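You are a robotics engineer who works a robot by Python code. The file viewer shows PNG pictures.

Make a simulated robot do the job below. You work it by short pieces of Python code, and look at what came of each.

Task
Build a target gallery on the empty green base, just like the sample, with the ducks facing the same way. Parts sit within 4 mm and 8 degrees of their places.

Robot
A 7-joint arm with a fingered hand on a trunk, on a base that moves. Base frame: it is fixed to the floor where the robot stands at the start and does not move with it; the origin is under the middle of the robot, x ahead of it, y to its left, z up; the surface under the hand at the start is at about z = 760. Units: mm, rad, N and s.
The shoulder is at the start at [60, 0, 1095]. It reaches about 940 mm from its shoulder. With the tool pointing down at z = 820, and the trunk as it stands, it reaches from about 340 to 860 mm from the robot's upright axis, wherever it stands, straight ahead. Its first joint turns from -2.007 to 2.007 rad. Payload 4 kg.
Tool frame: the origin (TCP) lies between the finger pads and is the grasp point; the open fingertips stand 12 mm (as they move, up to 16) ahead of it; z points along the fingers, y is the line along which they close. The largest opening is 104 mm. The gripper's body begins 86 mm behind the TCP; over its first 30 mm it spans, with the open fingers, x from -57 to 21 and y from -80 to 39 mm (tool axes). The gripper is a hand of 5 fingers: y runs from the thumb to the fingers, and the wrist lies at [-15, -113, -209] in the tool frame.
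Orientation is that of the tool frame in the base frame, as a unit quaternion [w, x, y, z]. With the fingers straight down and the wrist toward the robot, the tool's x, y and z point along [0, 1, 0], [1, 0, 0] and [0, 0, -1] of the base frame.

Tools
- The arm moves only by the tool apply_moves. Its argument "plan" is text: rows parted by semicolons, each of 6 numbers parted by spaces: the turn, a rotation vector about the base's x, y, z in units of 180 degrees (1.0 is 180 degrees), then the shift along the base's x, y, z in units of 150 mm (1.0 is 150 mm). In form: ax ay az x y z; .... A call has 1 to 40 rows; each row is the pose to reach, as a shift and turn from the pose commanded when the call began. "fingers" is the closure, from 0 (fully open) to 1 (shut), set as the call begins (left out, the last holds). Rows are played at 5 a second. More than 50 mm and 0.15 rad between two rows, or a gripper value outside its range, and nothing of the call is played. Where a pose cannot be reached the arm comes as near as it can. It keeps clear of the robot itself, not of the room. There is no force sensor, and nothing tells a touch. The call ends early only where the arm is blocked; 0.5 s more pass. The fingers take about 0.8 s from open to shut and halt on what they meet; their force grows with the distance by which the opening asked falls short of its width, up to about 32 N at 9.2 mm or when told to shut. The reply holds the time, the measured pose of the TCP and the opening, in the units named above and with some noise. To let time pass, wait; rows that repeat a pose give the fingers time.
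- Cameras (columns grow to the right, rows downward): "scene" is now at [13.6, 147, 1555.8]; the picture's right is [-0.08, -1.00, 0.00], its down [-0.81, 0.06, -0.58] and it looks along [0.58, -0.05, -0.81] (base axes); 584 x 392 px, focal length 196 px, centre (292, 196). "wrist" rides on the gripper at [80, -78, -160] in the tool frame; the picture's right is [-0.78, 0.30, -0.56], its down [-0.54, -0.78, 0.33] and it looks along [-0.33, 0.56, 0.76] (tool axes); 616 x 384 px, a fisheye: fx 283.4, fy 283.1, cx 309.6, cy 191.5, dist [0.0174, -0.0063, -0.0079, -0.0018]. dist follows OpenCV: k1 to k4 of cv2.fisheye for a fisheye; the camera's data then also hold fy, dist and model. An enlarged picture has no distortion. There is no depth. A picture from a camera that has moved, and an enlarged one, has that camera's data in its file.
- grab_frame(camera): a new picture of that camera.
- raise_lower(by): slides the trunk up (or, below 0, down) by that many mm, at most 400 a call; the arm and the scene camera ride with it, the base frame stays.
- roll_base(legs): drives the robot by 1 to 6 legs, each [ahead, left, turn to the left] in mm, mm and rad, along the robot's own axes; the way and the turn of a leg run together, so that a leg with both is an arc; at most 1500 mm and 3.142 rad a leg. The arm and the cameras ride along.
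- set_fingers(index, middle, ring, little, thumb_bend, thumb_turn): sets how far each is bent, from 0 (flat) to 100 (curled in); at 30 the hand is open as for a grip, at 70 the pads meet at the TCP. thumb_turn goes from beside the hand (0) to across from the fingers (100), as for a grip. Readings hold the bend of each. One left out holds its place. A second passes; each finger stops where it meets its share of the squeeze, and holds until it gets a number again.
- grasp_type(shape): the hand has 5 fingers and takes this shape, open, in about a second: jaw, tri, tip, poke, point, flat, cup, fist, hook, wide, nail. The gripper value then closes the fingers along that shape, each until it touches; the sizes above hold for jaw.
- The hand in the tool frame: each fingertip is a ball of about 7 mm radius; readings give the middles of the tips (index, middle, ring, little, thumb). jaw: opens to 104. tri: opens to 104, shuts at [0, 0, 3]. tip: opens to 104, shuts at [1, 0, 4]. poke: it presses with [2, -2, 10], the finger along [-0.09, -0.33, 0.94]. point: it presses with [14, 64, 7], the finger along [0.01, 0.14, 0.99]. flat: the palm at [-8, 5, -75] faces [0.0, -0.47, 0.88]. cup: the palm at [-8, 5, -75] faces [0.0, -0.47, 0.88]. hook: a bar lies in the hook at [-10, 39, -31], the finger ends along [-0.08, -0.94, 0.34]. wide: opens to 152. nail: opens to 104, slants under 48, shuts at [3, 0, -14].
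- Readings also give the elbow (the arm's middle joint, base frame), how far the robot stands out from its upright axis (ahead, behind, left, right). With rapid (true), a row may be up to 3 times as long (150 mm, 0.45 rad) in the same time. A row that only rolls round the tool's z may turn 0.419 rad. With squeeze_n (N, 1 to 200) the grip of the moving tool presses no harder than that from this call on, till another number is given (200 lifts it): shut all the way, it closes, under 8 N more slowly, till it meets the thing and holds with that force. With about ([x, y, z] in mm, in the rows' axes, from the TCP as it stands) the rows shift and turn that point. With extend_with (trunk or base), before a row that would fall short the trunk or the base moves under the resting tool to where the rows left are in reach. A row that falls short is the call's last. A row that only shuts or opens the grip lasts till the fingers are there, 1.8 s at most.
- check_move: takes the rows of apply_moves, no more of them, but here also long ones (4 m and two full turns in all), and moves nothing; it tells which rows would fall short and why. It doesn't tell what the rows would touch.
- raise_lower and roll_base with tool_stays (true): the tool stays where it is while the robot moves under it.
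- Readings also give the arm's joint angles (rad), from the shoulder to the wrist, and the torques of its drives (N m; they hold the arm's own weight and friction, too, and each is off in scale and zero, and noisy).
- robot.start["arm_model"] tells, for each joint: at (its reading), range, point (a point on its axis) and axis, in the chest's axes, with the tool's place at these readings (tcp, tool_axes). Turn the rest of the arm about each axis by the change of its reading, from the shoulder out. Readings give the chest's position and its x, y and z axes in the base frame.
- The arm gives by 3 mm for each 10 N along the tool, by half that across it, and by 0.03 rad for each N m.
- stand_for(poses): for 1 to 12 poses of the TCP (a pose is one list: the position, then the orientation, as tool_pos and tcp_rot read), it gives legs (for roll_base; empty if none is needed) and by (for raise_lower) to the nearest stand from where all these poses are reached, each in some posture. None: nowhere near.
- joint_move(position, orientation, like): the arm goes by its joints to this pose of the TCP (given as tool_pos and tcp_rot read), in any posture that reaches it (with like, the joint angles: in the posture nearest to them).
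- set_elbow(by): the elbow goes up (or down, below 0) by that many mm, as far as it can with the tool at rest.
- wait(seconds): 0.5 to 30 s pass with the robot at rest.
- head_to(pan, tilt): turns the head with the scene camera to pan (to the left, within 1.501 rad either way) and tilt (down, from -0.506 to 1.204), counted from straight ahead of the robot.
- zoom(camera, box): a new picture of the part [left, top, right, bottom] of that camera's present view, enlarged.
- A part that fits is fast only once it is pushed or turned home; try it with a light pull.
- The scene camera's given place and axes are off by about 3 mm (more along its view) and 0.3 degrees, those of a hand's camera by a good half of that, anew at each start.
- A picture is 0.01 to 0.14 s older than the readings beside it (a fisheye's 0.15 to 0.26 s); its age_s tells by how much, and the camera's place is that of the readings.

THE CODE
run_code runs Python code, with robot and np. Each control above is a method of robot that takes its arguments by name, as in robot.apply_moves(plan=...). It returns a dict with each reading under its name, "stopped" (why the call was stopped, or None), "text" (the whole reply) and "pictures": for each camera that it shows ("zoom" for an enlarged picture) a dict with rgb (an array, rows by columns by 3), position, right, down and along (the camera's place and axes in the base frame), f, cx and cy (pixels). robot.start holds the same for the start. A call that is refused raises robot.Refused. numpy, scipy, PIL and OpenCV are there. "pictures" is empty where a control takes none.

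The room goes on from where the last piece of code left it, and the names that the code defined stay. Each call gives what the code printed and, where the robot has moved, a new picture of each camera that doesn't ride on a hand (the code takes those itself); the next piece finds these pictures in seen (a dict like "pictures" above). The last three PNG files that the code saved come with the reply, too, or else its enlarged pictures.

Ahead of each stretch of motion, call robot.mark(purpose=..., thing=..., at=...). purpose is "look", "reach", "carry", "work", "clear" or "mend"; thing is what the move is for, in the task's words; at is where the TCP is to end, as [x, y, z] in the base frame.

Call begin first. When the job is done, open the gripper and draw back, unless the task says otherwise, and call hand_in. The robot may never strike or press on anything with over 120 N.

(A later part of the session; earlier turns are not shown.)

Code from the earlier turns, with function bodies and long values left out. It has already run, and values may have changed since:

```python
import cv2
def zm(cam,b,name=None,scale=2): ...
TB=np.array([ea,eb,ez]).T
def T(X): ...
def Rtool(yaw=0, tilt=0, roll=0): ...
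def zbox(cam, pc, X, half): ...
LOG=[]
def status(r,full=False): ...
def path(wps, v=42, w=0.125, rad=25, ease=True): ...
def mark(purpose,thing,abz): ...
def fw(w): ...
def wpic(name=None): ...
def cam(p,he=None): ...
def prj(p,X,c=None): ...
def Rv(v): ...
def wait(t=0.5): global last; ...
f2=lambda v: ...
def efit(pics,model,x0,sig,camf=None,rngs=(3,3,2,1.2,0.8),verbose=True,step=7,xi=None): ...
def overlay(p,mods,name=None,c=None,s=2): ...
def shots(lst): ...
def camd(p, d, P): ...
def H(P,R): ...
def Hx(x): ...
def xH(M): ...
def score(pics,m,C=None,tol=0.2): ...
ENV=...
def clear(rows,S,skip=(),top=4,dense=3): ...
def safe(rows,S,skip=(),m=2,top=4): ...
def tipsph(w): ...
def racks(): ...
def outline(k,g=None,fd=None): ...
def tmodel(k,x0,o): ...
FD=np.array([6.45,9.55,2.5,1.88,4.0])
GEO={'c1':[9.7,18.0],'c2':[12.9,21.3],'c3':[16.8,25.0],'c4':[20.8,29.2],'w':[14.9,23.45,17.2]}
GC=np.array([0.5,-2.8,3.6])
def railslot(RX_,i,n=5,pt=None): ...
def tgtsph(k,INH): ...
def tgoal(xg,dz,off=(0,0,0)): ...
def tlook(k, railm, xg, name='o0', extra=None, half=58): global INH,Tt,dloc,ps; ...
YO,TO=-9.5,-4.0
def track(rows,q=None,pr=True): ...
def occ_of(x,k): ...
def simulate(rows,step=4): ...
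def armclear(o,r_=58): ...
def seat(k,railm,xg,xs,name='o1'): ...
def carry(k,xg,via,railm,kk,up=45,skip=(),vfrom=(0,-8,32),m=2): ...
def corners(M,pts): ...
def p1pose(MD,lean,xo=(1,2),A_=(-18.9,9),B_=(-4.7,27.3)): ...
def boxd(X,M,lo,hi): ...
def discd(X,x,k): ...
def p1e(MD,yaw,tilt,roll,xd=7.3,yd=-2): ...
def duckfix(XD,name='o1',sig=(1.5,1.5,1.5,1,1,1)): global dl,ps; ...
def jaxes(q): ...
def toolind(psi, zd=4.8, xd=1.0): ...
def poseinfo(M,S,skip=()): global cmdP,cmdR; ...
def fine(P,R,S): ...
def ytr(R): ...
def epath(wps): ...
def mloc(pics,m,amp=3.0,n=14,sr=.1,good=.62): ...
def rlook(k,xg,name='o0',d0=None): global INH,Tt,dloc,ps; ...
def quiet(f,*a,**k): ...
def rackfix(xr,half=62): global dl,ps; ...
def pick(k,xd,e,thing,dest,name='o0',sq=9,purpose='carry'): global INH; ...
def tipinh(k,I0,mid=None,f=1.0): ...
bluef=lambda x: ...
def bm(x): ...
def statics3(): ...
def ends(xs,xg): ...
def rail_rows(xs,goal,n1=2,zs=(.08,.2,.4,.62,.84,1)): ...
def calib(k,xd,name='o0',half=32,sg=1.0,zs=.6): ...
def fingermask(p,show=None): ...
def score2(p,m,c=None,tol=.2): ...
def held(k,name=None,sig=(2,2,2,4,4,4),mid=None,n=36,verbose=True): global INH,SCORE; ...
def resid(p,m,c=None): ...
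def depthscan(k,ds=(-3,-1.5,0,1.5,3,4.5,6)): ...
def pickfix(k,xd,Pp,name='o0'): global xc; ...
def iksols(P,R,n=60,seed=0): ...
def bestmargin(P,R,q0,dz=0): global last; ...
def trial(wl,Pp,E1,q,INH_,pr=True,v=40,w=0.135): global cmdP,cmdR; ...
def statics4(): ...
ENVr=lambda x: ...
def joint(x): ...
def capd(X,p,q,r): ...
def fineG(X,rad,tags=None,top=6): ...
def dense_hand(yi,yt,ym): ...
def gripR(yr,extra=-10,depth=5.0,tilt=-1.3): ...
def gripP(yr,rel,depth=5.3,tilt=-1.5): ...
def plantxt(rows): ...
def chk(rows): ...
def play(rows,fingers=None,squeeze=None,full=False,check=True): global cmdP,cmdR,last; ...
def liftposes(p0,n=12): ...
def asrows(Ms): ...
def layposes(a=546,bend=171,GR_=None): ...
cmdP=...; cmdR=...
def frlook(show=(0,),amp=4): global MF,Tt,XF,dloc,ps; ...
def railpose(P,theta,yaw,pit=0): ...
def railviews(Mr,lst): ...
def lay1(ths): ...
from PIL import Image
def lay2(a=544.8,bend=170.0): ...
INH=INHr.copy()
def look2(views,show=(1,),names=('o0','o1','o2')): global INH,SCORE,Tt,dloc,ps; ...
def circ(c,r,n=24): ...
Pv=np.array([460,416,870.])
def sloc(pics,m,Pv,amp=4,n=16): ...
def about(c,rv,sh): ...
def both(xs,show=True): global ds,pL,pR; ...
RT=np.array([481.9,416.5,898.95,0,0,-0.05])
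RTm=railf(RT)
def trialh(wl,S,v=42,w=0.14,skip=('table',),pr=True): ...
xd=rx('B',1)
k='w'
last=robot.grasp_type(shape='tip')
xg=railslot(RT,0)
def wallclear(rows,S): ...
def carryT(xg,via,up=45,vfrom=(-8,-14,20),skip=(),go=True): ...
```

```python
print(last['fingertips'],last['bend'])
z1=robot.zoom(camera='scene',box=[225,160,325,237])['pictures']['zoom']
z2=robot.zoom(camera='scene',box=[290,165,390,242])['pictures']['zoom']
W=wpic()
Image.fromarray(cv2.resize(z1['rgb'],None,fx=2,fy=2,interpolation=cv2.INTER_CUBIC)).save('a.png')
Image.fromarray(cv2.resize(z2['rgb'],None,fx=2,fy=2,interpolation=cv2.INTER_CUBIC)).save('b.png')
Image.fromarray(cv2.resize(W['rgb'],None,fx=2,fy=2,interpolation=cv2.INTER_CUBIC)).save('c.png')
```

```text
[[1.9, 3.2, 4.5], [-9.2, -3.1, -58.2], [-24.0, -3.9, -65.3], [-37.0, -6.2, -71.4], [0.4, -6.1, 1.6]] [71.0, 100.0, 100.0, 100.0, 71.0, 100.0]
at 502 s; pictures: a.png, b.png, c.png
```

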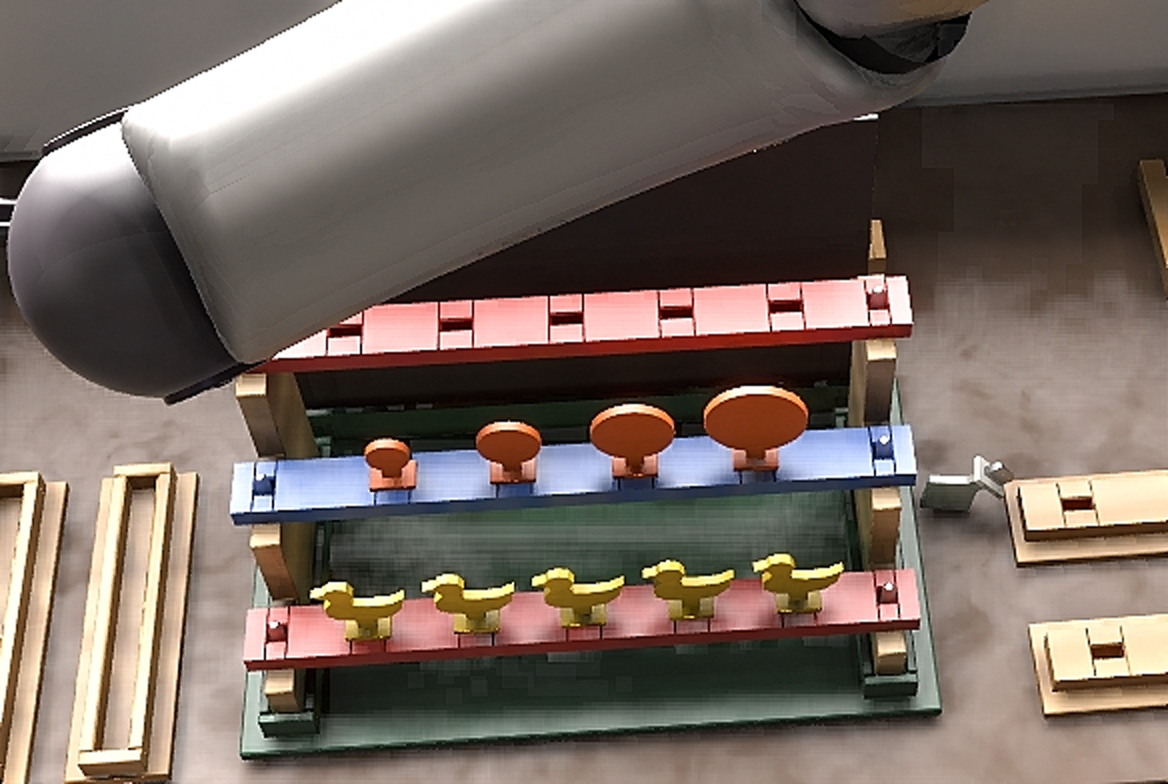

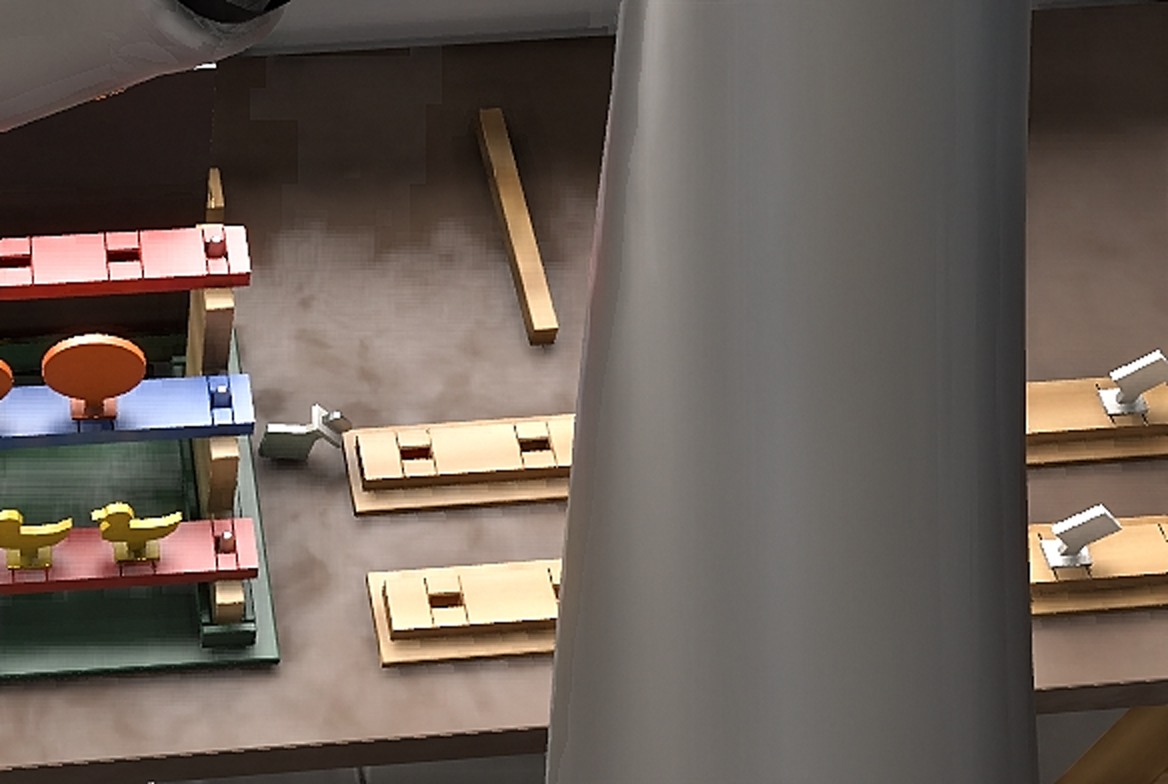

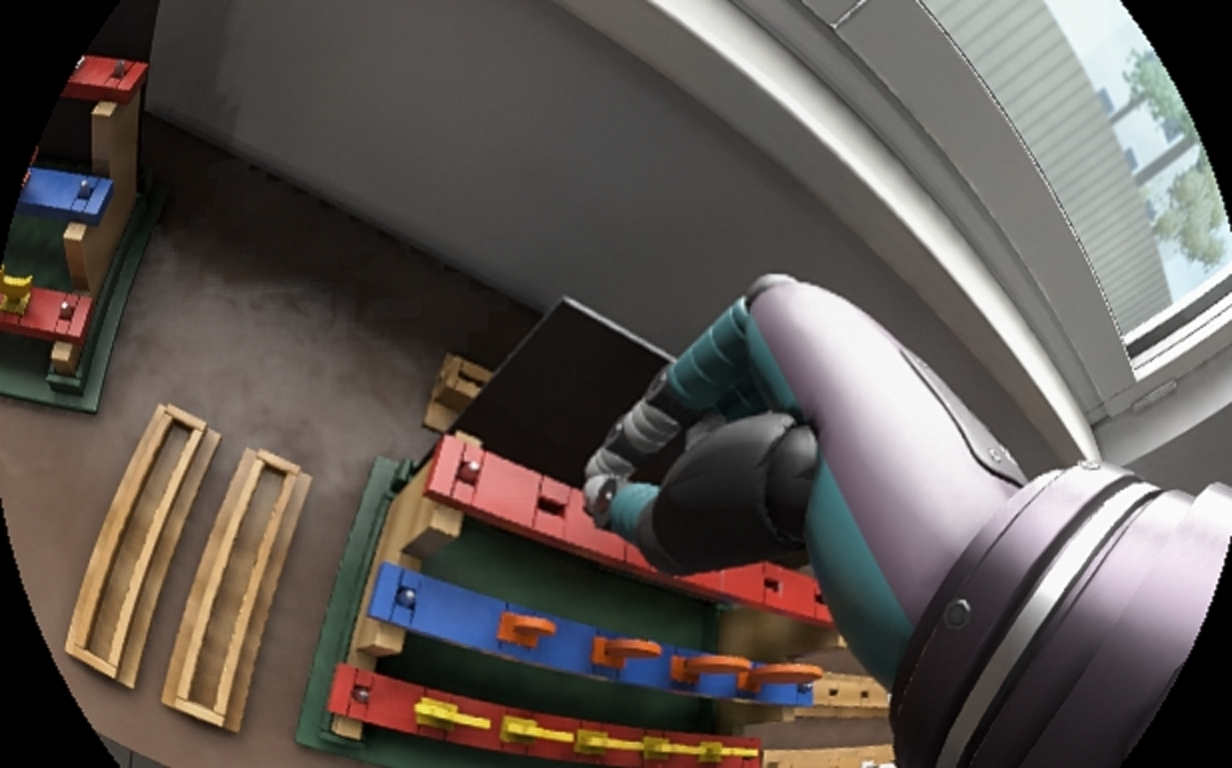

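```python
for i,(p,R_,r_) in enumerate(LOG):
    ft=np.array(r_['fingertips'])
    if r_['grip_width']<8 and ft[1][2]<-30:
        print(i,r_['t'],np.round(T(np.array(r_['tool_pos'])),0).astype(int).tolist(),'w',r_['grip_width'],ft[0].tolist(),ft[4].tolist(),'d',np.round(ft[0]-ft[4],1).tolist(),r_['bend'][0],r_['bend'][4:])
print(last['text'])
```

```text
55 148.1 [378, 139, 798] w 0.0 [1.5, 4.1, 3.9] [-0.4, -10.4, 3.4] d [1.9, 14.5, 0.5] 69.0 [67.0, 100.0]
56 150.7 [378, 144, 894] w 0.0 [2.4, 1.6, 3.0] [-1.0, -7.7, 1.9] d [3.4, 9.3, 1.1] 71.0 [69.0, 100.0]
58 154.8 [380, 137, 796] w 1.5 [3.5, 4.1, 4.1] [0.5, -9.0, 2.5] d [3.0, 13.1, 1.6] 70.0 [68.0, 100.0]
59 156.4 [382, 138, 813] w 0.6 [1.0, 4.4, 4.4] [-0.7, -8.7, 1.5] d [1.7, 13.1, 2.9] 70.0 [68.0, 100.0]
60 158.3 [383, 140, 894] w 0.0 [1.0, 4.4, 4.4] [-1.0, -9.0, 3.2] d [2.0, 13.4, 1.2] 70.0 [69.0, 100.0]
61 161.9 [395, 507, 840] w 0.0 [1.0, 4.4, 4.4] [0.2, -9.3, 2.9] d [0.8, 13.7, 1.5] 70.0 [69.0, 100.0]
62 164.0 [396, 505, 826] w 0.0 [1.0, 4.4, 4.4] [0.2, -9.3, 2.9] d [0.8, 13.7, 1.5] 70.0 [69.0, 100.0]
64 173.7 [449, 83, 796] w 0.0 [1.5, 5.5, 5.5] [-0.7, -10.1, 2.6] d [2.2, 15.6, 2.9] 67.0 [67.0, 100.0]
65 175.5 [450, 81, 816] w 2.9 [1.7, 5.0, 2.9] [-0.2, -8.2, 2.0] d [1.9, 13.2, 0.9] 70.0 [68.0, 100.0]
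66 180.7 [431, 114, 941] w 2.9 [1.7, 5.0, 2.9] [-0.2, -8.2, 2.0] d [1.9, 13.2, 0.9] 71.0 [68.0, 100.0]
67 186.3 [392, 460, 840] w 1.6 [1.9, 4.9, 3.7] [1.0, -8.5, 1.5] d [0.9, 13.4, 2.2] 70.0 [68.0, 100.0]
68 188.4 [396, 461, 827] w 1.5 [1.9, 4.9, 3.7] [1.0, -8.5, 1.5] d [0.9, 13.4, 2.2] 70.0 [68.0, 100.0]
70 198.4 [375, -29, 799] w 0.0 [2.0, 7.2, 3.9] [-0.1, -7.0, 2.9] d [2.1, 14.2, 1.0] 69.0 [70.0, 100.0]
71 200.1 [377, -27, 818] w 0.0 [1.0, 6.9, 4.3] [0.4, -7.1, 2.6] d [0.6, 14.0, 1.7] 69.0 [70.0, 100.0]
72 206.3 [393, 415, 843] w 0.0 [1.0, 6.9, 4.3] [0.4, -7.1, 2.6] d [0.6, 14.0, 1.7] 69.0 [70.0, 100.0]
73 208.4 [392, 417, 829] w 0.0 [1.9, 6.4, 4.0] [0.2, -7.4, 2.0] d [1.7, 13.8, 2.0] 70.0 [70.0, 100.0]
75 216.8 [457, -83, 797] w 1.6 [6.0, 5.5, 4.0] [0.1, -6.4, 2.6] d [5.9, 11.9, 1.4] 70.0 [71.0, 100.0]
76 219.2 [456, -78, 816] w 1.5 [6.0, 5.5, 4.0] [0.4, -6.3, 2.4] d [5.6, 11.8, 1.6] 70.0 [71.0, 100.0]
77 223.3 [394, 371, 840] w 0.1 [4.8, -10.4, -3.2] [-3.9, 7.6, -2.8] d [8.7, -18.0, -0.4] 76.0 [74.0, 100.0]
81 233.4 [422, 220, 785] w 0.0 [2.0, 1.6, 4.0] [3.3, -5.6, 3.0] d [-1.3, 7.2, 1.0] 70.0 [70.0, 100.0]
82 235.6 [414, 239, 784] w 0.0 [2.1, 1.5, 3.7] [1.1, -7.3, 3.0] d [1.0, 8.8, 0.7] 70.0 [70.0, 100.0]
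83 248.7 [419, 193, 866] w 0.0 [2.5, 2.2, 4.0] [0.1, -6.8, 1.9] d [2.4, 9.0, 2.1] 70.0 [70.0, 100.0]
93 280.2 [376, -28, 797] w 0.0 [1.2, 4.9, 4.4] [0.2, -9.7, 2.0] d [1.0, 14.6, 2.4] 69.0 [69.0, 100.0]
94 281.8 [377, -26, 818] w 0.0 [2.5, 1.7, 3.8] [-0.2, -11.5, 3.5] d [2.7, 13.2, 0.3] 70.0 [68.0, 100.0]
95 287.2 [396, 368, 840] w 0.0 [1.3, 3.4, 3.8] [-0.1, -9.9, 2.1] d [1.4, 13.3, 1.7] 69.0 [69.0, 100.0]
96 289.4 [398, 371, 828] w 0.0 [3.2, 4.5, 3.8] [0.7, -10.1, 2.9] d [2.5, 14.6, 0.9] 68.0 [69.0, 100.0]
98 296.8 [383, -138, 798] w 0.1 [1.0, 9.0, 4.6] [0.3, -7.2, 4.5] d [0.7, 16.2, 0.1] 67.0 [70.0, 100.0]
99 298.6 [384, -138, 818] w 1.5 [2.2, 7.8, 4.2] [0.3, -5.9, 2.3] d [1.9, 13.7, 1.9] 69.0 [70.0, 100.0]
100 302.0 [392, 326, 840] w 1.7 [2.2, 7.8, 4.2] [0.3, -5.9, 2.3] d [1.9, 13.7, 1.9] 69.0 [70.0, 100.0]
101 304.2 [393, 326, 826] w 1.6 [2.2, 7.8, 4.2] [-0.4, -5.1, 2.1] d [2.6, 12.9, 2.1] 69.0 [70.0, 100.0]
111 341.3 [382, 28, 800] w 0.1 [1.5, 4.1, 3.9] [-0.2, -8.6, 3.2] d [1.7, 12.7, 0.7] 69.0 [70.0, 100.0]
112 342.9 [382, 28, 819] w 0.1 [1.5, 4.1, 3.9] [-0.2, -8.6, 3.2] d [1.7, 12.7, 0.7] 69.0 [70.0, 100.0]
113 346.8 [437, 491, 888] w 0.1 [1.5, 4.1, 3.9] [-0.2, -8.6, 3.2] d [1.7, 12.7, 0.7] 69.0 [70.0, 100.0]
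114 349.1 [439, 488, 874] w 0.1 [1.5, 4.1, 3.9] [1.2, -7.9, 3.2] d [0.3, 12.0, 0.7] 69.0 [70.0, 100.0]
116 355.6 [455, 192, 803] w 0.1 [1.2, 5.8, 3.9] [0.8, -7.8, 3.3] d [0.4, 13.6, 0.6] 70.0 [69.0, 100.0]
117 357.6 [457, 192, 823] w 0.1 [1.2, 5.8, 3.9] [0.8, -7.8, 3.3] d [0.4, 13.6, 0.6] 69.0 [69.0, 100.0]
118 360.4 [438, 439, 891] w 0.1 [1.2, 5.8, 3.9] [0.8, -7.8, 3.3] d [0.4, 13.6, 0.6] 69.0 [69.0, 100.0]
119 362.6 [437, 441, 876] w 0.1 [1.2, 5.8, 3.9] [0.8, -7.8, 3.3] d [0.4, 13.6, 0.6] 69.0 [69.0, 100.0]
121 369.7 [380, 190, 807] w 1.3 [0.7, 5.8, 3.3] [0.4, -8.1, 2.8] d [0.3, 13.9, 0.5] 70.0 [69.0, 100.0]
122 371.5 [380, 190, 828] w 0.7 [0.7, 5.8, 3.3] [0.4, -8.1, 2.8] d [0.3, 13.9, 0.5] 70.0 [69.0, 100.0]
123 373.7 [438, 389, 896] w 0.7 [0.7, 5.8, 3.3] [0.4, -8.1, 2.8] d [0.3, 13.9, 0.5] 70.0 [69.0, 100.0]
124 375.9 [438, 389, 882] w 0.7 [0.7, 5.8, 3.3] [0.4, -8.1, 2.8] d [0.3, 13.9, 0.5] 70.0 [69.0, 100.0]
126 383.1 [456, -28, 812] w 0.2 [1.0, 7.7, 5.4] [-0.6, -9.9, 3.0] d [1.6, 17.6, 2.4] 68.0 [68.0, 100.0]
127 384.8 [459, -29, 832] w 2.5 [1.7, 5.7, 3.7] [1.0, -9.4, 1.5] d [0.7, 15.1, 2.2] 70.0 [68.0, 100.0]
128 388.8 [439, 340, 900] w 1.5 [1.7, 5.7, 3.7] [0.5, -7.7, 3.5] d [1.2, 13.4, 0.2] 70.0 [69.0, 100.0]
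129 391.0 [438, 337, 888] w 1.5 [1.7, 5.7, 3.7] [1.8, -8.0, 3.1] d [-0.1, 13.7, 0.6] 70.0 [69.0, 100.0]
154 496.1 [457, 136, 807] w 0.5 [1.1, 5.8, 3.7] [-0.2, -9.0, 2.5] d [1.3, 14.8, 1.2] 70.0 [69.0, 100.0]
155 497.8 [454, 136, 827] w 0.4 [1.1, 5.8, 3.7] [-0.2, -9.0, 2.5] d [1.3, 14.8, 1.2] 70.0 [69.0, 100.0]
156 501.6 [477, 505, 942] w 0.0 [1.9, 3.2, 4.5] [0.4, -6.1, 1.6] d [1.5, 9.3, 2.9] 71.0 [71.0, 100.0]
t: 502.1
tool_pos: [616.9, 319.2, 942.0]
tcp_rot: [0.06, 0.853, 0.516, 0.045]
grip_width: 0.0
shape: tip
bend: [71.0, 100.0, 100.0, 100.0, 71.0, 100.0]
fingertips: [[1.9, 3.2, 4.5], [-9.2, -3.1, -58.2], [-24.0, -3.9, -65.3], [-37.0, -6.2, -71.4], [0.4, -6.1, 1.6]]
joint angles: [-0.082, 0.73, 0.866, 1.873, 1.452, -1.026, -1.089]
joint torques: [0.0, -15.77, 3.01, -5.15, -0.76, -0.4, 0.05]
elbow: [329.3, 143.1, 1356.7]
trunk travel left (down, up): [-675.0, 315.0]
robot x, y, heading: [47.5, 223.1, -0.333]
stands out: [538.0, 276.0, 337.0, 276.0]
chest position: [48.3, 223.9, 1094.0]
chest axes: [[0.9451, -0.3268, -0.0014], [0.3268, 0.9451, -0.0013], [0.0018, 0.0008, 1.0]]
head pan, tilt: [-0.08, 0.948]
at 502 s; pictures: none, as the robot has not moved
```

```python
for i in range(77,96):
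    p,R_,r_=LOG[i];ft=np.array(r_['fingertips'])
    print(i,r_['t'],r_.get('shape'),np.round(T(np.array(r_['tool_pos'])),1).tolist(),f2(ytr(TB.T@R_)),'w',r_['grip_width'],ft[0].tolist(),ft[1].tolist(),ft[4].tolist())
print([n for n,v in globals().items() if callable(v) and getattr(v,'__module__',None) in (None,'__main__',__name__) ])
print({k_:np.round(ENV[k_],1).tolist() for k_ in ('rackB','rackF','sideR','sideRt','railB','railM','railT','stick1','holderblock','holderplate')})
```

```text
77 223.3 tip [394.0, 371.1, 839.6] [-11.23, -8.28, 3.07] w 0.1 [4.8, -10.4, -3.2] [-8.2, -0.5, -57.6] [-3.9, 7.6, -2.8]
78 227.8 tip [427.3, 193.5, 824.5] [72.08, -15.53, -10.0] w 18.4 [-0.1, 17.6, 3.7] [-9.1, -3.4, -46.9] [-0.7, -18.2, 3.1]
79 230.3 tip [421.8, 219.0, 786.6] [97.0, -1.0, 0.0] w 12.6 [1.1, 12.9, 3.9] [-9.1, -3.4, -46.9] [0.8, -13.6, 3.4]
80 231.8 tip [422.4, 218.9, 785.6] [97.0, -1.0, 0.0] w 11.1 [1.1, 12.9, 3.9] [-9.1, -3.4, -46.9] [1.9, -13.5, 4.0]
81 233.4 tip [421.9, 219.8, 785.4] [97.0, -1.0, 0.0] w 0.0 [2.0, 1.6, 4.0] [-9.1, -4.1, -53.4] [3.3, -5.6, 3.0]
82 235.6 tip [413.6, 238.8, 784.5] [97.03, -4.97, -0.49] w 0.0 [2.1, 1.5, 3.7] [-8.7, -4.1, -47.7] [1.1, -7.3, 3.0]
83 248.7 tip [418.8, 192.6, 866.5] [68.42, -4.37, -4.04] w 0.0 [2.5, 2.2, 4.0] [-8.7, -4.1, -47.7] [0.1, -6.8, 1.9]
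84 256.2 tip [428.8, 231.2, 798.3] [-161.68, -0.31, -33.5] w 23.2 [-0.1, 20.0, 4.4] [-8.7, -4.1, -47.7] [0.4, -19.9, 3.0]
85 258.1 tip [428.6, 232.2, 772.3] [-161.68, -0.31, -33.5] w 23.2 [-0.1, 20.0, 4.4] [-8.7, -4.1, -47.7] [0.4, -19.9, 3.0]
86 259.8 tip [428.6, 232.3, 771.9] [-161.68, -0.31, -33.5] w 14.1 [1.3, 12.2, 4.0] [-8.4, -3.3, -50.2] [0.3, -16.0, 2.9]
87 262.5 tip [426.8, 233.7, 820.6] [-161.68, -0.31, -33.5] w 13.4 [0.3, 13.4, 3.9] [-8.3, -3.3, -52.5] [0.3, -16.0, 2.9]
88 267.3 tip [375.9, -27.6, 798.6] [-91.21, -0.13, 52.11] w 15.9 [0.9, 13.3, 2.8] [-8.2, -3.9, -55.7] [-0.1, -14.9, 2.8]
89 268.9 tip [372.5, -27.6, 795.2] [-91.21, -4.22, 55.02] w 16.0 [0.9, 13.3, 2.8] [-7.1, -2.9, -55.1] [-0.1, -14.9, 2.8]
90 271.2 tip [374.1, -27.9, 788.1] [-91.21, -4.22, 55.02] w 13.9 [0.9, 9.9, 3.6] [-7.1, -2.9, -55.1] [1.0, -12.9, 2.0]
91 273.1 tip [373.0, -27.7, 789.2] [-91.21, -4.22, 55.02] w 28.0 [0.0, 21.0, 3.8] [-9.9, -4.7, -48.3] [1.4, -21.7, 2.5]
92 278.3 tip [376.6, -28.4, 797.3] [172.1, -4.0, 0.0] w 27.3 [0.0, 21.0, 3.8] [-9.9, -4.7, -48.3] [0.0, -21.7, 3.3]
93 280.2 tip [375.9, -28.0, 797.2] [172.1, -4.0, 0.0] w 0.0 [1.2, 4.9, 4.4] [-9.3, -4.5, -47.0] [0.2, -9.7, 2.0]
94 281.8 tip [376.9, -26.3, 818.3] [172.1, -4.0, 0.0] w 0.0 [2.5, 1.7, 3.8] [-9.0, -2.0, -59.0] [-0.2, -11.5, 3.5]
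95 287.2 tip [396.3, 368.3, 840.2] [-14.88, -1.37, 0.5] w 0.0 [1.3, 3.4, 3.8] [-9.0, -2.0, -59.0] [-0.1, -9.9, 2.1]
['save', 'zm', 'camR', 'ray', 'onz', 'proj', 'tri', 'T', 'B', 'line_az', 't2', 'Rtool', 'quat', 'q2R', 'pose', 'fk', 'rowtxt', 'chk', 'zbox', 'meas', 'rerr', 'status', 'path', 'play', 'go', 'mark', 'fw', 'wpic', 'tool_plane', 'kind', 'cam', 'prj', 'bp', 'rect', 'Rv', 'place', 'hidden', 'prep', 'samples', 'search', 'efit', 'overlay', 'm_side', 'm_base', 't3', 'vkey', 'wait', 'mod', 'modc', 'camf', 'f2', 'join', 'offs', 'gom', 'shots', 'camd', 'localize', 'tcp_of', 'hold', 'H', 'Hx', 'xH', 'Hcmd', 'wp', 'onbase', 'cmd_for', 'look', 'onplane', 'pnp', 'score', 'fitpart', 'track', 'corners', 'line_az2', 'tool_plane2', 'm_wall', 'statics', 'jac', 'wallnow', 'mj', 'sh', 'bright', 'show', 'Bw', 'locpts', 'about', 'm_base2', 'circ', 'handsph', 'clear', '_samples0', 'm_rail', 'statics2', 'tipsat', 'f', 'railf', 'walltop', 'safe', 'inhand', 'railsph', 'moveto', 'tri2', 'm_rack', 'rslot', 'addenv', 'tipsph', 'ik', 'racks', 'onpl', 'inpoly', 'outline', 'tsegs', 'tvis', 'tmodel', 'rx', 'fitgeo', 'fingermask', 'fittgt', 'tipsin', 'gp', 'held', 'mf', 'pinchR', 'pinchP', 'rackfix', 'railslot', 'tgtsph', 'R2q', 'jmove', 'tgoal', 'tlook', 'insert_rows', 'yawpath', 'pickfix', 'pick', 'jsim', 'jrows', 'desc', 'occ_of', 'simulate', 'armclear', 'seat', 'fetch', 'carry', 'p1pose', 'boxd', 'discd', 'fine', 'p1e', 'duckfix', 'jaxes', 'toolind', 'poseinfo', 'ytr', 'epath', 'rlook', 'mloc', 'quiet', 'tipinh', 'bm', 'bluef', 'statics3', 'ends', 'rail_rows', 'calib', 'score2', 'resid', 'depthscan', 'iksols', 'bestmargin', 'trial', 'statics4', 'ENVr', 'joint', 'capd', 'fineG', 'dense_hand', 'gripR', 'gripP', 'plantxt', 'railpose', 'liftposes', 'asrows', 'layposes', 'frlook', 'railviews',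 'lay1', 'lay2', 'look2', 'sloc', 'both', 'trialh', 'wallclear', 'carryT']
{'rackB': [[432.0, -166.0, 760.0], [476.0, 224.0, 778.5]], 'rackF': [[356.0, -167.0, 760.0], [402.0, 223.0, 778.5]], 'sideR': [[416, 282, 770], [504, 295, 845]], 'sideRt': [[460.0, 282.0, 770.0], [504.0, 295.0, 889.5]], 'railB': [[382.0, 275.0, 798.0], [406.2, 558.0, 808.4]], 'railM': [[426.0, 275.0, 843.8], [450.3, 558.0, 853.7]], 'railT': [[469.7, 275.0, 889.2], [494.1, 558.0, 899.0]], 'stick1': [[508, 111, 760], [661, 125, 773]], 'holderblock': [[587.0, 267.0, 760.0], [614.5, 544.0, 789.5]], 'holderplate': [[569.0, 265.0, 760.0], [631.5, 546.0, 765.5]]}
at 502 s; pictures: none, as the robot has not moved
```

```python
def lying(a,b,phi,al=6.8,zt=761.7):
    # origin = middle of the foot's underside; phi = heading of the target's up axis (deg from +a toward +b)
    R_=Rv([0,0,phi])@Rv([0,90+al,0])@Rv([0,0,180])
    lo=min((R_@np.array(p))[2] for p in ([6.5,0,0],[-6.5,0,0],[6.5,0,2.5],[-6.5,0,2.5]))
    return xH(H([a,b,zt-lo],R_))
W=robot.grab_frame(camera='scene')['pictures']['scene']
pS=zm('scene',zbox('scene',W,[465,300,800],45))
s5=statics4();s5=(np.concatenate([s5[0],RTm[0],racks()[0]]),s5[1]+RTm[1]+racks()[1])
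ds=sloc([pS],s5,Pv,n=6,amp=2);cS=camd(pS,ds,Pv)
best=[]
for a_ in (455,460,465,470,475):
  for b_ in (226,230,234,238):
    for ph in (105,120,135):
        g=np.array([a_,b_,ph],float);m0=tmodel('w',lying(*g),cS[1])
        try: x,sd=efit([pS],lambda v:m0(lying(*v)),g,[4,4,10],lambda x,k_:cS,rngs=(3,2,1.5),verbose=False)
        except Exception as e: continue
        best.append((score([pS],m0(lying(*x)),[cS]),x))
best.sort(key=lambda t:-t[0]);print([(round(s,2),f2(x)) for s,x in best[:6]])
xl=lying(*best[0][1]);print(f2(xl),f2(Hx(xl)[:3,2]))
im=overlay(pS,[tmodel('w',xl,cS[1])(xl),s5],None,cS,s=6)
uv=prj(pS,np.array([xl[:3]]),cS) if False else None
Image.fromarray(im[im.shape[0]//2-450:im.shape[0]//2+650,im.shape[1]//2-100:im.shape[1]//2+1200]).save('o0.png')
```

```text
scene loc 0.75 [0.11, 0.4, -0.59, -0.0, 0.11, 0.33] [0.25, 0.07, 0.38, 0.06, 0.06, 0.04]
[(np.float64(0.48), [474.99, 230.04, 115.19]), (np.float64(0.43), [471.94, 229.37, 108.87]), (np.float64(0.42), [474.98, 226.42, 105.28]), (np.float64(0.41), [471.46, 227.22, 126.01]), (np.float64(0.4), [468.13, 232.31, 128.43]), (np.float64(0.39), [470.74, 233.25, 122.45])]
[474.99, 230.04, 768.45, -54.11, -85.24, -48.04] [-0.42, 0.9, -0.12]
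at 502 s; pictures: o0.png
```

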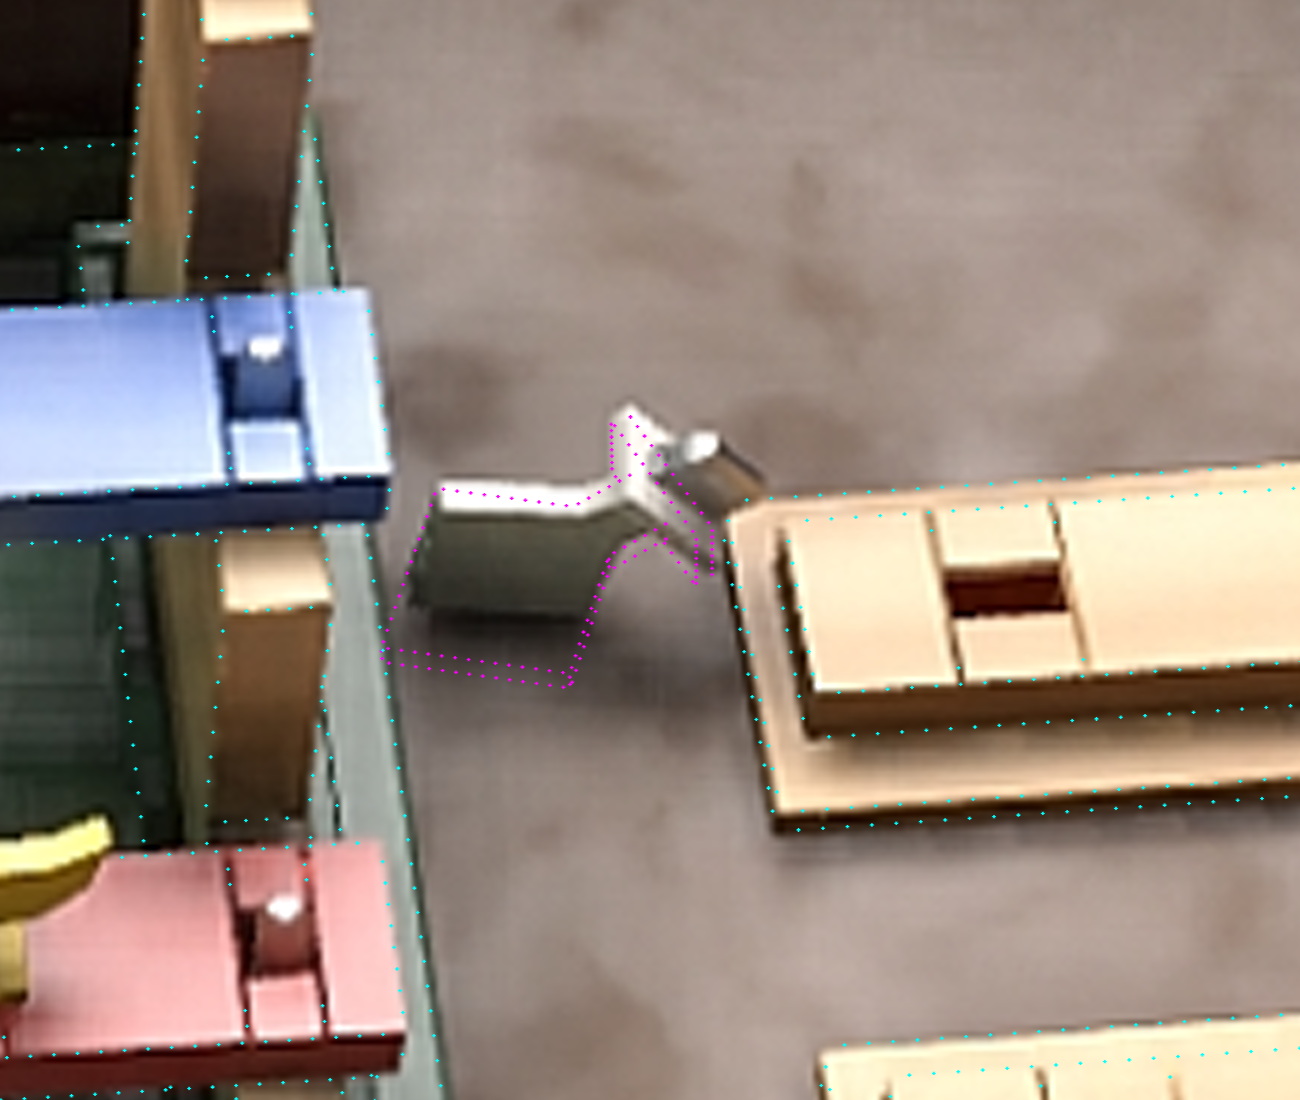

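```python
gw,gc_,gh=GEO['w'];ang=np.degrees(np.arctan2(gw,gh))
def onedge(a,b,yaw,zt=761.7,lean=0):
    # centre of the rhombus at (a,b); up axis points toward +b and down
    R_=Rv([0,0,yaw])@Rv([0,lean,0])@Rv([-(90+ang),0,0])
    c=np.array([a,b,zt+gh*np.sin(np.radians(ang))]);return xH(H(c-R_@[0,0,gc_],R_))
best=[]
for a_ in (457,461,465,469):
  for b_ in (246,249,252):
    for yw in (-10,0,10):
        g=np.array([a_,b_,yw],float);m0=tmodel('w',onedge(*g),cS[1])
        try: x,sd=efit([pS],lambda v:m0(onedge(*v)),g,[4,4,10],lambda x,k_:cS,rngs=(3,2,1.5),verbose=False)
        except Exception as e: continue
        best.append((score([pS],m0(onedge(*x)),[cS]),x))
best.sort(key=lambda t:-t[0]);print([(round(s,2),f2(x)) for s,x in best[:6]])
ve=best[0][1];xl=onedge(*ve);print(f2(xl),f2(Hx(xl)[:3,2]))
im=overlay(pS,[tmodel('w',xl,cS[1])(xl),s5],None,cS,s=6)
Image.fromarray(im[im.shape[0]//2-250:im.shape[0]//2+450,im.shape[1]//2+100:im.shape[1]//2+900]).resize((1200,1050)).save('o0.png')
```

```text
[(np.float64(0.71), [465.67, 250.36, -8.28]), (np.float64(0.7), [465.67, 250.36, -8.33]), (np.float64(0.7), [465.67, 250.36, -8.32]), (np.float64(0.69), [465.66, 250.38, -8.22]), (np.float64(0.51), [469.55, 249.01, -8.45]), (np.float64(0.5), [461.52, 248.54, -3.27])]
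[463.07, 232.56, 788.73, -130.9, 9.48, -4.3] [0.11, 0.74, -0.66]
at 502 s; pictures: o0.png
```

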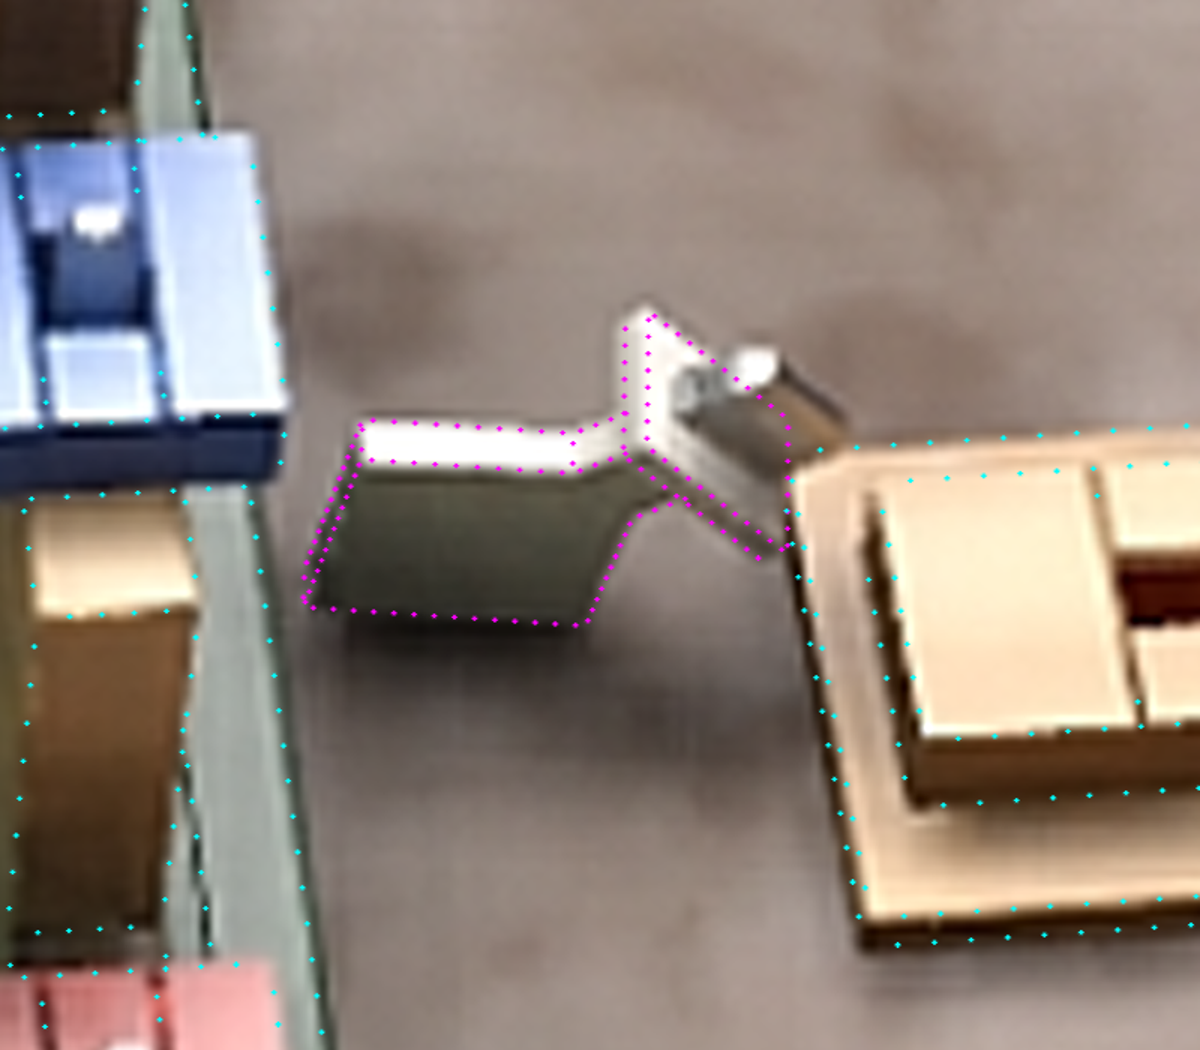

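```python
print([ (i,LOG[i][2]['chest position']) for i in (154,155,156)])
ENV['base']=([350,264,760],[540,570,767.5]);ENV['slotR']=([362,276,760],[530,300,778])
RN=TB.T@Rtool(YO,TO-2,0)      # hand against an upright plate of yaw 0
def handat(c,yaw,psi):
    R_=Rv([0,0,yaw])@Rv([psi,0,0])@RN;return H(np.array(c)-R_@GC,R_)
def tpts(x):
    o=outline('w',None,FD)[0];P_=[]
    for p,q in zip(o,np.roll(o,-1,0)):
        for t in np.linspace(0,1,5): P_+=[(s*1.9,*(p*(1-t)+q*t)) for s in (-1,1)]
    foot=[(x_,y_,z_) for x_ in np.linspace(-6.5,6.5,4) for y_ in np.linspace(-9.6,9.6,5) for z_ in (0,2.5)]+[(x_,y_,-9) for x_ in (-2.5,2.5) for y_ in (-6,0,6)]
    f=lambda P:np.array(P)@Rv(x[3:]).T+x[:3]
    return f(P_),f(foot)
def footclear(M,x,w):
    S=tipsph(w);X=S[:,:3]@M[:3,:3].T+M[:3,3];F=tpts(x)[1];d=np.linalg.norm(X[:,None]-F[None],axis=2)-S[:,3:4];i,j=np.unravel_index(d.argmin(),d.shape);return round(float(d.min()),1),S[i,:3].round().tolist()
c0=np.array([ve[0],ve[1],773.0])
for psi in (-3,0,3,6):
    M=handat(c0+[0,0,2],ve[2],psi);print(psi,f2(M[:3,3]),f2(ytr(M[:3,:3])),footclear(M,xl,4),footclear(M,xl,20));poseinfo(M,tipsph(20))
```

```text
[(154, [47.7, 221.9, 1094.1]), (155, [47.7, 222.0, 1094.1]), (156, [48.3, 223.9, 1094.0])]
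-3 [467.84, 249.35, 778.91] [-17.46, -6.49, -2.98] (5.1, [-9.0, 12.0, -28.0]) (5.1, [-9.0, 12.0, -28.0])
 clearance [('railM', (-5.0, 0.0, [0, -28, -85])), ('sideRt', (2.5, 0.0, [3, -15, -112])), ('sideR', (2.7, 0.0, [0, -30, -73])), ('pinR2', (3.3, 0.0, [0, -28, -85])), ('railT', (3.7, 0.0, [3, 12, -95]))]
0 [467.81, 249.15, 778.87] [-17.78, -6.0, -0.0] (4.4, [-9.0, 12.0, -28.0]) (4.4, [-9.0, 12.0, -28.0])
 clearance [('railM', (-0.9, 0.0, [0, -28, -85])), ('base', (4.8, 0.0, [0, -17, 3])), ('table', (5.1, 0.0, [0, -17, 3])), ('sideR', (6.5, 0.0, [0, -30, -73])), ('sideRt', (7.5, 0.0, [3, -15, -112]))]
3 [467.78, 248.95, 778.82] [-18.08, -5.5, 2.97] (3.9, [-9.0, 12.0, -28.0]) (3.9, [-9.0, 12.0, -28.0])
 clearance [('railM', (3.0, 0.0, [0, -30, -73])), ('base', (4.8, 0.0, [0, -17, 3])), ('table', (5.2, 0.0, [0, -17, 3])), ('sideR', (10.3, 0.0, [0, -30, -73])), ('pinR2', (12.2, 0.0, [0, -28, -85]))]
6 [467.75, 248.75, 778.76] [-18.35, -4.98, 5.94] (3.5, [-9.0, 12.0, -28.0]) (3.5, [-9.0, 12.0, -28.0])
 clearance [('base', (4.9, 0.0, [0, -17, 3])), ('table', (5.3, 0.0, [0, -17, 3])), ('railM', (6.8, 0.0, [0, -30, -73])), ('slotR', (13.7, 0.0, [0, -20, -4])), ('sideR', (14.1, 0.0, [0, -30, -73]))]
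at 502 s; pictures: none, as the robot has not moved
```

```python
M1=handat(c0+[0,0,2],-6.5,7);print(f2(M1[:3,3]),f2(ytr(M1[:3,:3])),footclear(M1,xl,4));poseinfo(M1,tipsph(20))
R1=TB@M1[:3,:3];P1=M1[:3,3];P0=T(cmdP)
wps=[(P0+[-8,-25,18],cmdR),([464,300,962],R1),(P1+[0,-26,140],R1),(P1+[0,-9,55],R1),(P1+[0,-2,16],R1)]
rows=path(wps,v=40,w=.14,rad=30)
clear(rows,tipsph(20),top=6,skip=('wall',));wallclear(rows,tipsph(20));armclear(simulate(rows));chk(rows)
# later poses
for psi in (44,-46,-50):
    M=handat([540,30,777.3+(2 if psi>0 else 0)],0,psi);print(psi,f2(M[:3,3]),f2(ytr(M[:3,:3])));poseinfo(M,tipsph(20))
for psi in (27,31):
  for i in (0,4):
    M=handat(railslot(RT,i)[:3]+[0,0,24],0,psi);M[:3,:3]=Rv([0,-2.5,0])@M[:3,:3];S=tipsph(13);X=S[:,:3]@M[:3,:3].T+M[:3,3];print(psi,i,fineG(X,S[:,3],S[:,:3],top=2));poseinfo(M,S,('wall',))
```

```text
[467.79, 248.76, 778.74] [-16.65, -4.8, 6.93] (3.5, [-9.0, 12.0, -28.0])
 clearance [('base', (5.2, 0.0, [0, -17, 3])), ('table', (5.3, 0.0, [0, -17, 3])), ('railM', (9.2, 0.0, [0, -30, -73])), ('slotR', (14.4, 0.0, [0, -20, -4])), ('rackB', (15.0, 0.0, [0, 17, 4]))]
 clearance [('railM', (11.3, 12.7, [0, -31, -62])), ('rackB', (17.4, 12.7, [0, 17, 4])), ('railT', (17.5, 12.7, [3, 12, -95])), ('sideR', (18.4, 12.7, [0, -33, -50])), ('base', (18.9, 12.7, [0, -17, 3])), ('slotR', (20.1, 12.7, [0, -17, 3]))]
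 wall clearance 10.7
   min [-0.04, 0.39, 0.73, 1.91, 0.57, -1.0, -1.1] max [0.72, 1.02, 0.91, 2.25, 1.48, -0.46, -0.67] end [0.62, 1.02, 0.73, 2.2, 0.57, -0.84, -0.67]
   arm clearance (140, 'C3') joint margin [1.23, 0.7, 1.66, 0.4, 1.38, 1.01, 1.9]
13 rows: every row is in reach
44 [542.29, 26.67, 781.47] [-11.0, 2.23, 43.29]
 clearance [('stick2', (-0.8, 0.0, [-46, 24, -44])), ('table', (8.9, 0.0, [0, 17, 4])), ('rackB', (33.2, 0.0, [0, -28, -28])), ('B3', (38.0, 0.0, [0, -33, -50])), ('B6', (38.0, 0.0, [-38, -40, -125]))]
-46 [542.29, 32.17, 780.63] [-2.27, -10.99, -46.28]
 clearance [('table', (6.4, 0.0, [0, -17, 3])), ('rackB', (13.4, 0.0, [86, -88, -174])), ('railM', (29.6, 0.0, [86, -88, -174])), ('sideR', (31.9, 0.0, [86, -88, -174])), ('sideRt', (32.4, 0.0, [86, -88, -174]))]
-50 [542.29, 32.39, 780.47] [-1.49, -11.12, -50.35]
 clearance [('rackB', (-0.0, 0.0, [86, -88, -174])), ('table', (6.3, 0.0, [0, -17, 3])), ('base', (27.8, 0.0, [86, -88, -174])), ('rackF', (29.0, 0.0, [86, -88, -174])), ('sideR', (29.4, 0.0, [86, -88, -174]))]
27 0 [('wall', (2.8, [8, 36, -33])), ('pinL', (32.8, [0, -14, 3]))]
 clearance [('railT', (16.5, 0.0, [0, -14, 3])), ('pinL', (30.6, 0.0, [0, -14, 3])), ('sideLt', (37.6, 0.0, [0, -14, 3])), ('C0', (44.3, 0.0, [0, -14, 3])), ('C1', (59.1, 0.0, [-42, 6, -42]))]
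27 4 [('wall', (3.0, [8, 36, -33])), ('pinR', (29.4, [-27, 8, -32]))]
 clearance [('railT', (16.5, 0.0, [0, -14, 3])), ('C3', (28.0, 0.0, [0, -16, -4])), ('pinR', (28.7, 0.0, [-27, 8, -32])), ('sideRt', (36.8, 0.0, [0, 14, 4])), ('C2', (55.1, 0.0, [0, -14, 3]))]
31 0 [('wall', (2.7, [8, 36, -33])), ('pinL', (32.9, [0, -14, 3]))]
 clearance [('railT', (16.6, 0.0, [0, -14, 3])), ('pinL', (30.7, 0.0, [0, -14, 3])), ('sideLt', (37.7, 0.0, [0, -14, 3])), ('C0', (44.4, 0.0, [0, -14, 3])), ('C1', (55.8, 0.0, [-42, 6, -42]))]
31 4 [('wall', (2.9, [8, 36, -33])), ('pinR', (26.6, [-27, 8, -32]))]
 clearance [('railT', (16.6, 0.0, [0, -14, 3])), ('pinR', (25.7, 0.0, [-27, 8, -32])), ('C3', (27.9, 0.0, [0, -16, -4])), ('sideRt', (36.6, 0.0, [0, 14, 4])), ('C2', (55.1, 0.0, [0, -14, 3]))]
at 502 s; pictures: scene
```

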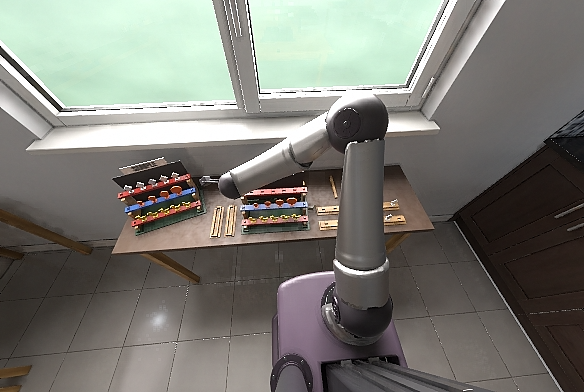

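```python
mark('mend','fallen white diamond',P1)
r=play(rows,fingers=fw(20));r=wait();status(r,True)
ps=shots([(c0+[0,-8,5],45),([440,280,830],70)])
overlay(ps[0],[tmodel('w',xl,cam(ps[0])[1])(xl),s5],'o0');overlay(ps[1],[tmodel('w',xl,cam(ps[1])[1])(xl),s5],'o1')
```

```text
t 505.1 pos [469.1 245.8 795.2] off [ 1.3 -1.   0.5] rot off [-0.16, 0.13, -0.08] w 18.3 stopped None
t 505.6 pos [469.  245.7 795.3] off [ 1.3 -1.   0.6] rot off [-0.24, 0.05, -0.09] w 18.3 stopped None
 tips [[-0.3, 17.3, 4.2], [-8.2, -3.9, -46.9], [-24.8, -7.2, -54.9], [-36.6, -8.6, -62.3], [0.0, -18.0, 2.7]] bend [61.0, 93.0, 95.0, 96.0, 63.0, 100.0] 
 q [0.614, 1.014, 0.73, 2.196, 0.578, -0.848, -0.675] tq [0.14, -15.94, 3.34, -1.04, -0.49, -0.53, 0.02] elbow [ 272.    56.4 1279.8]
at 506 s; pictures: scene, o0.png, o1.png
```

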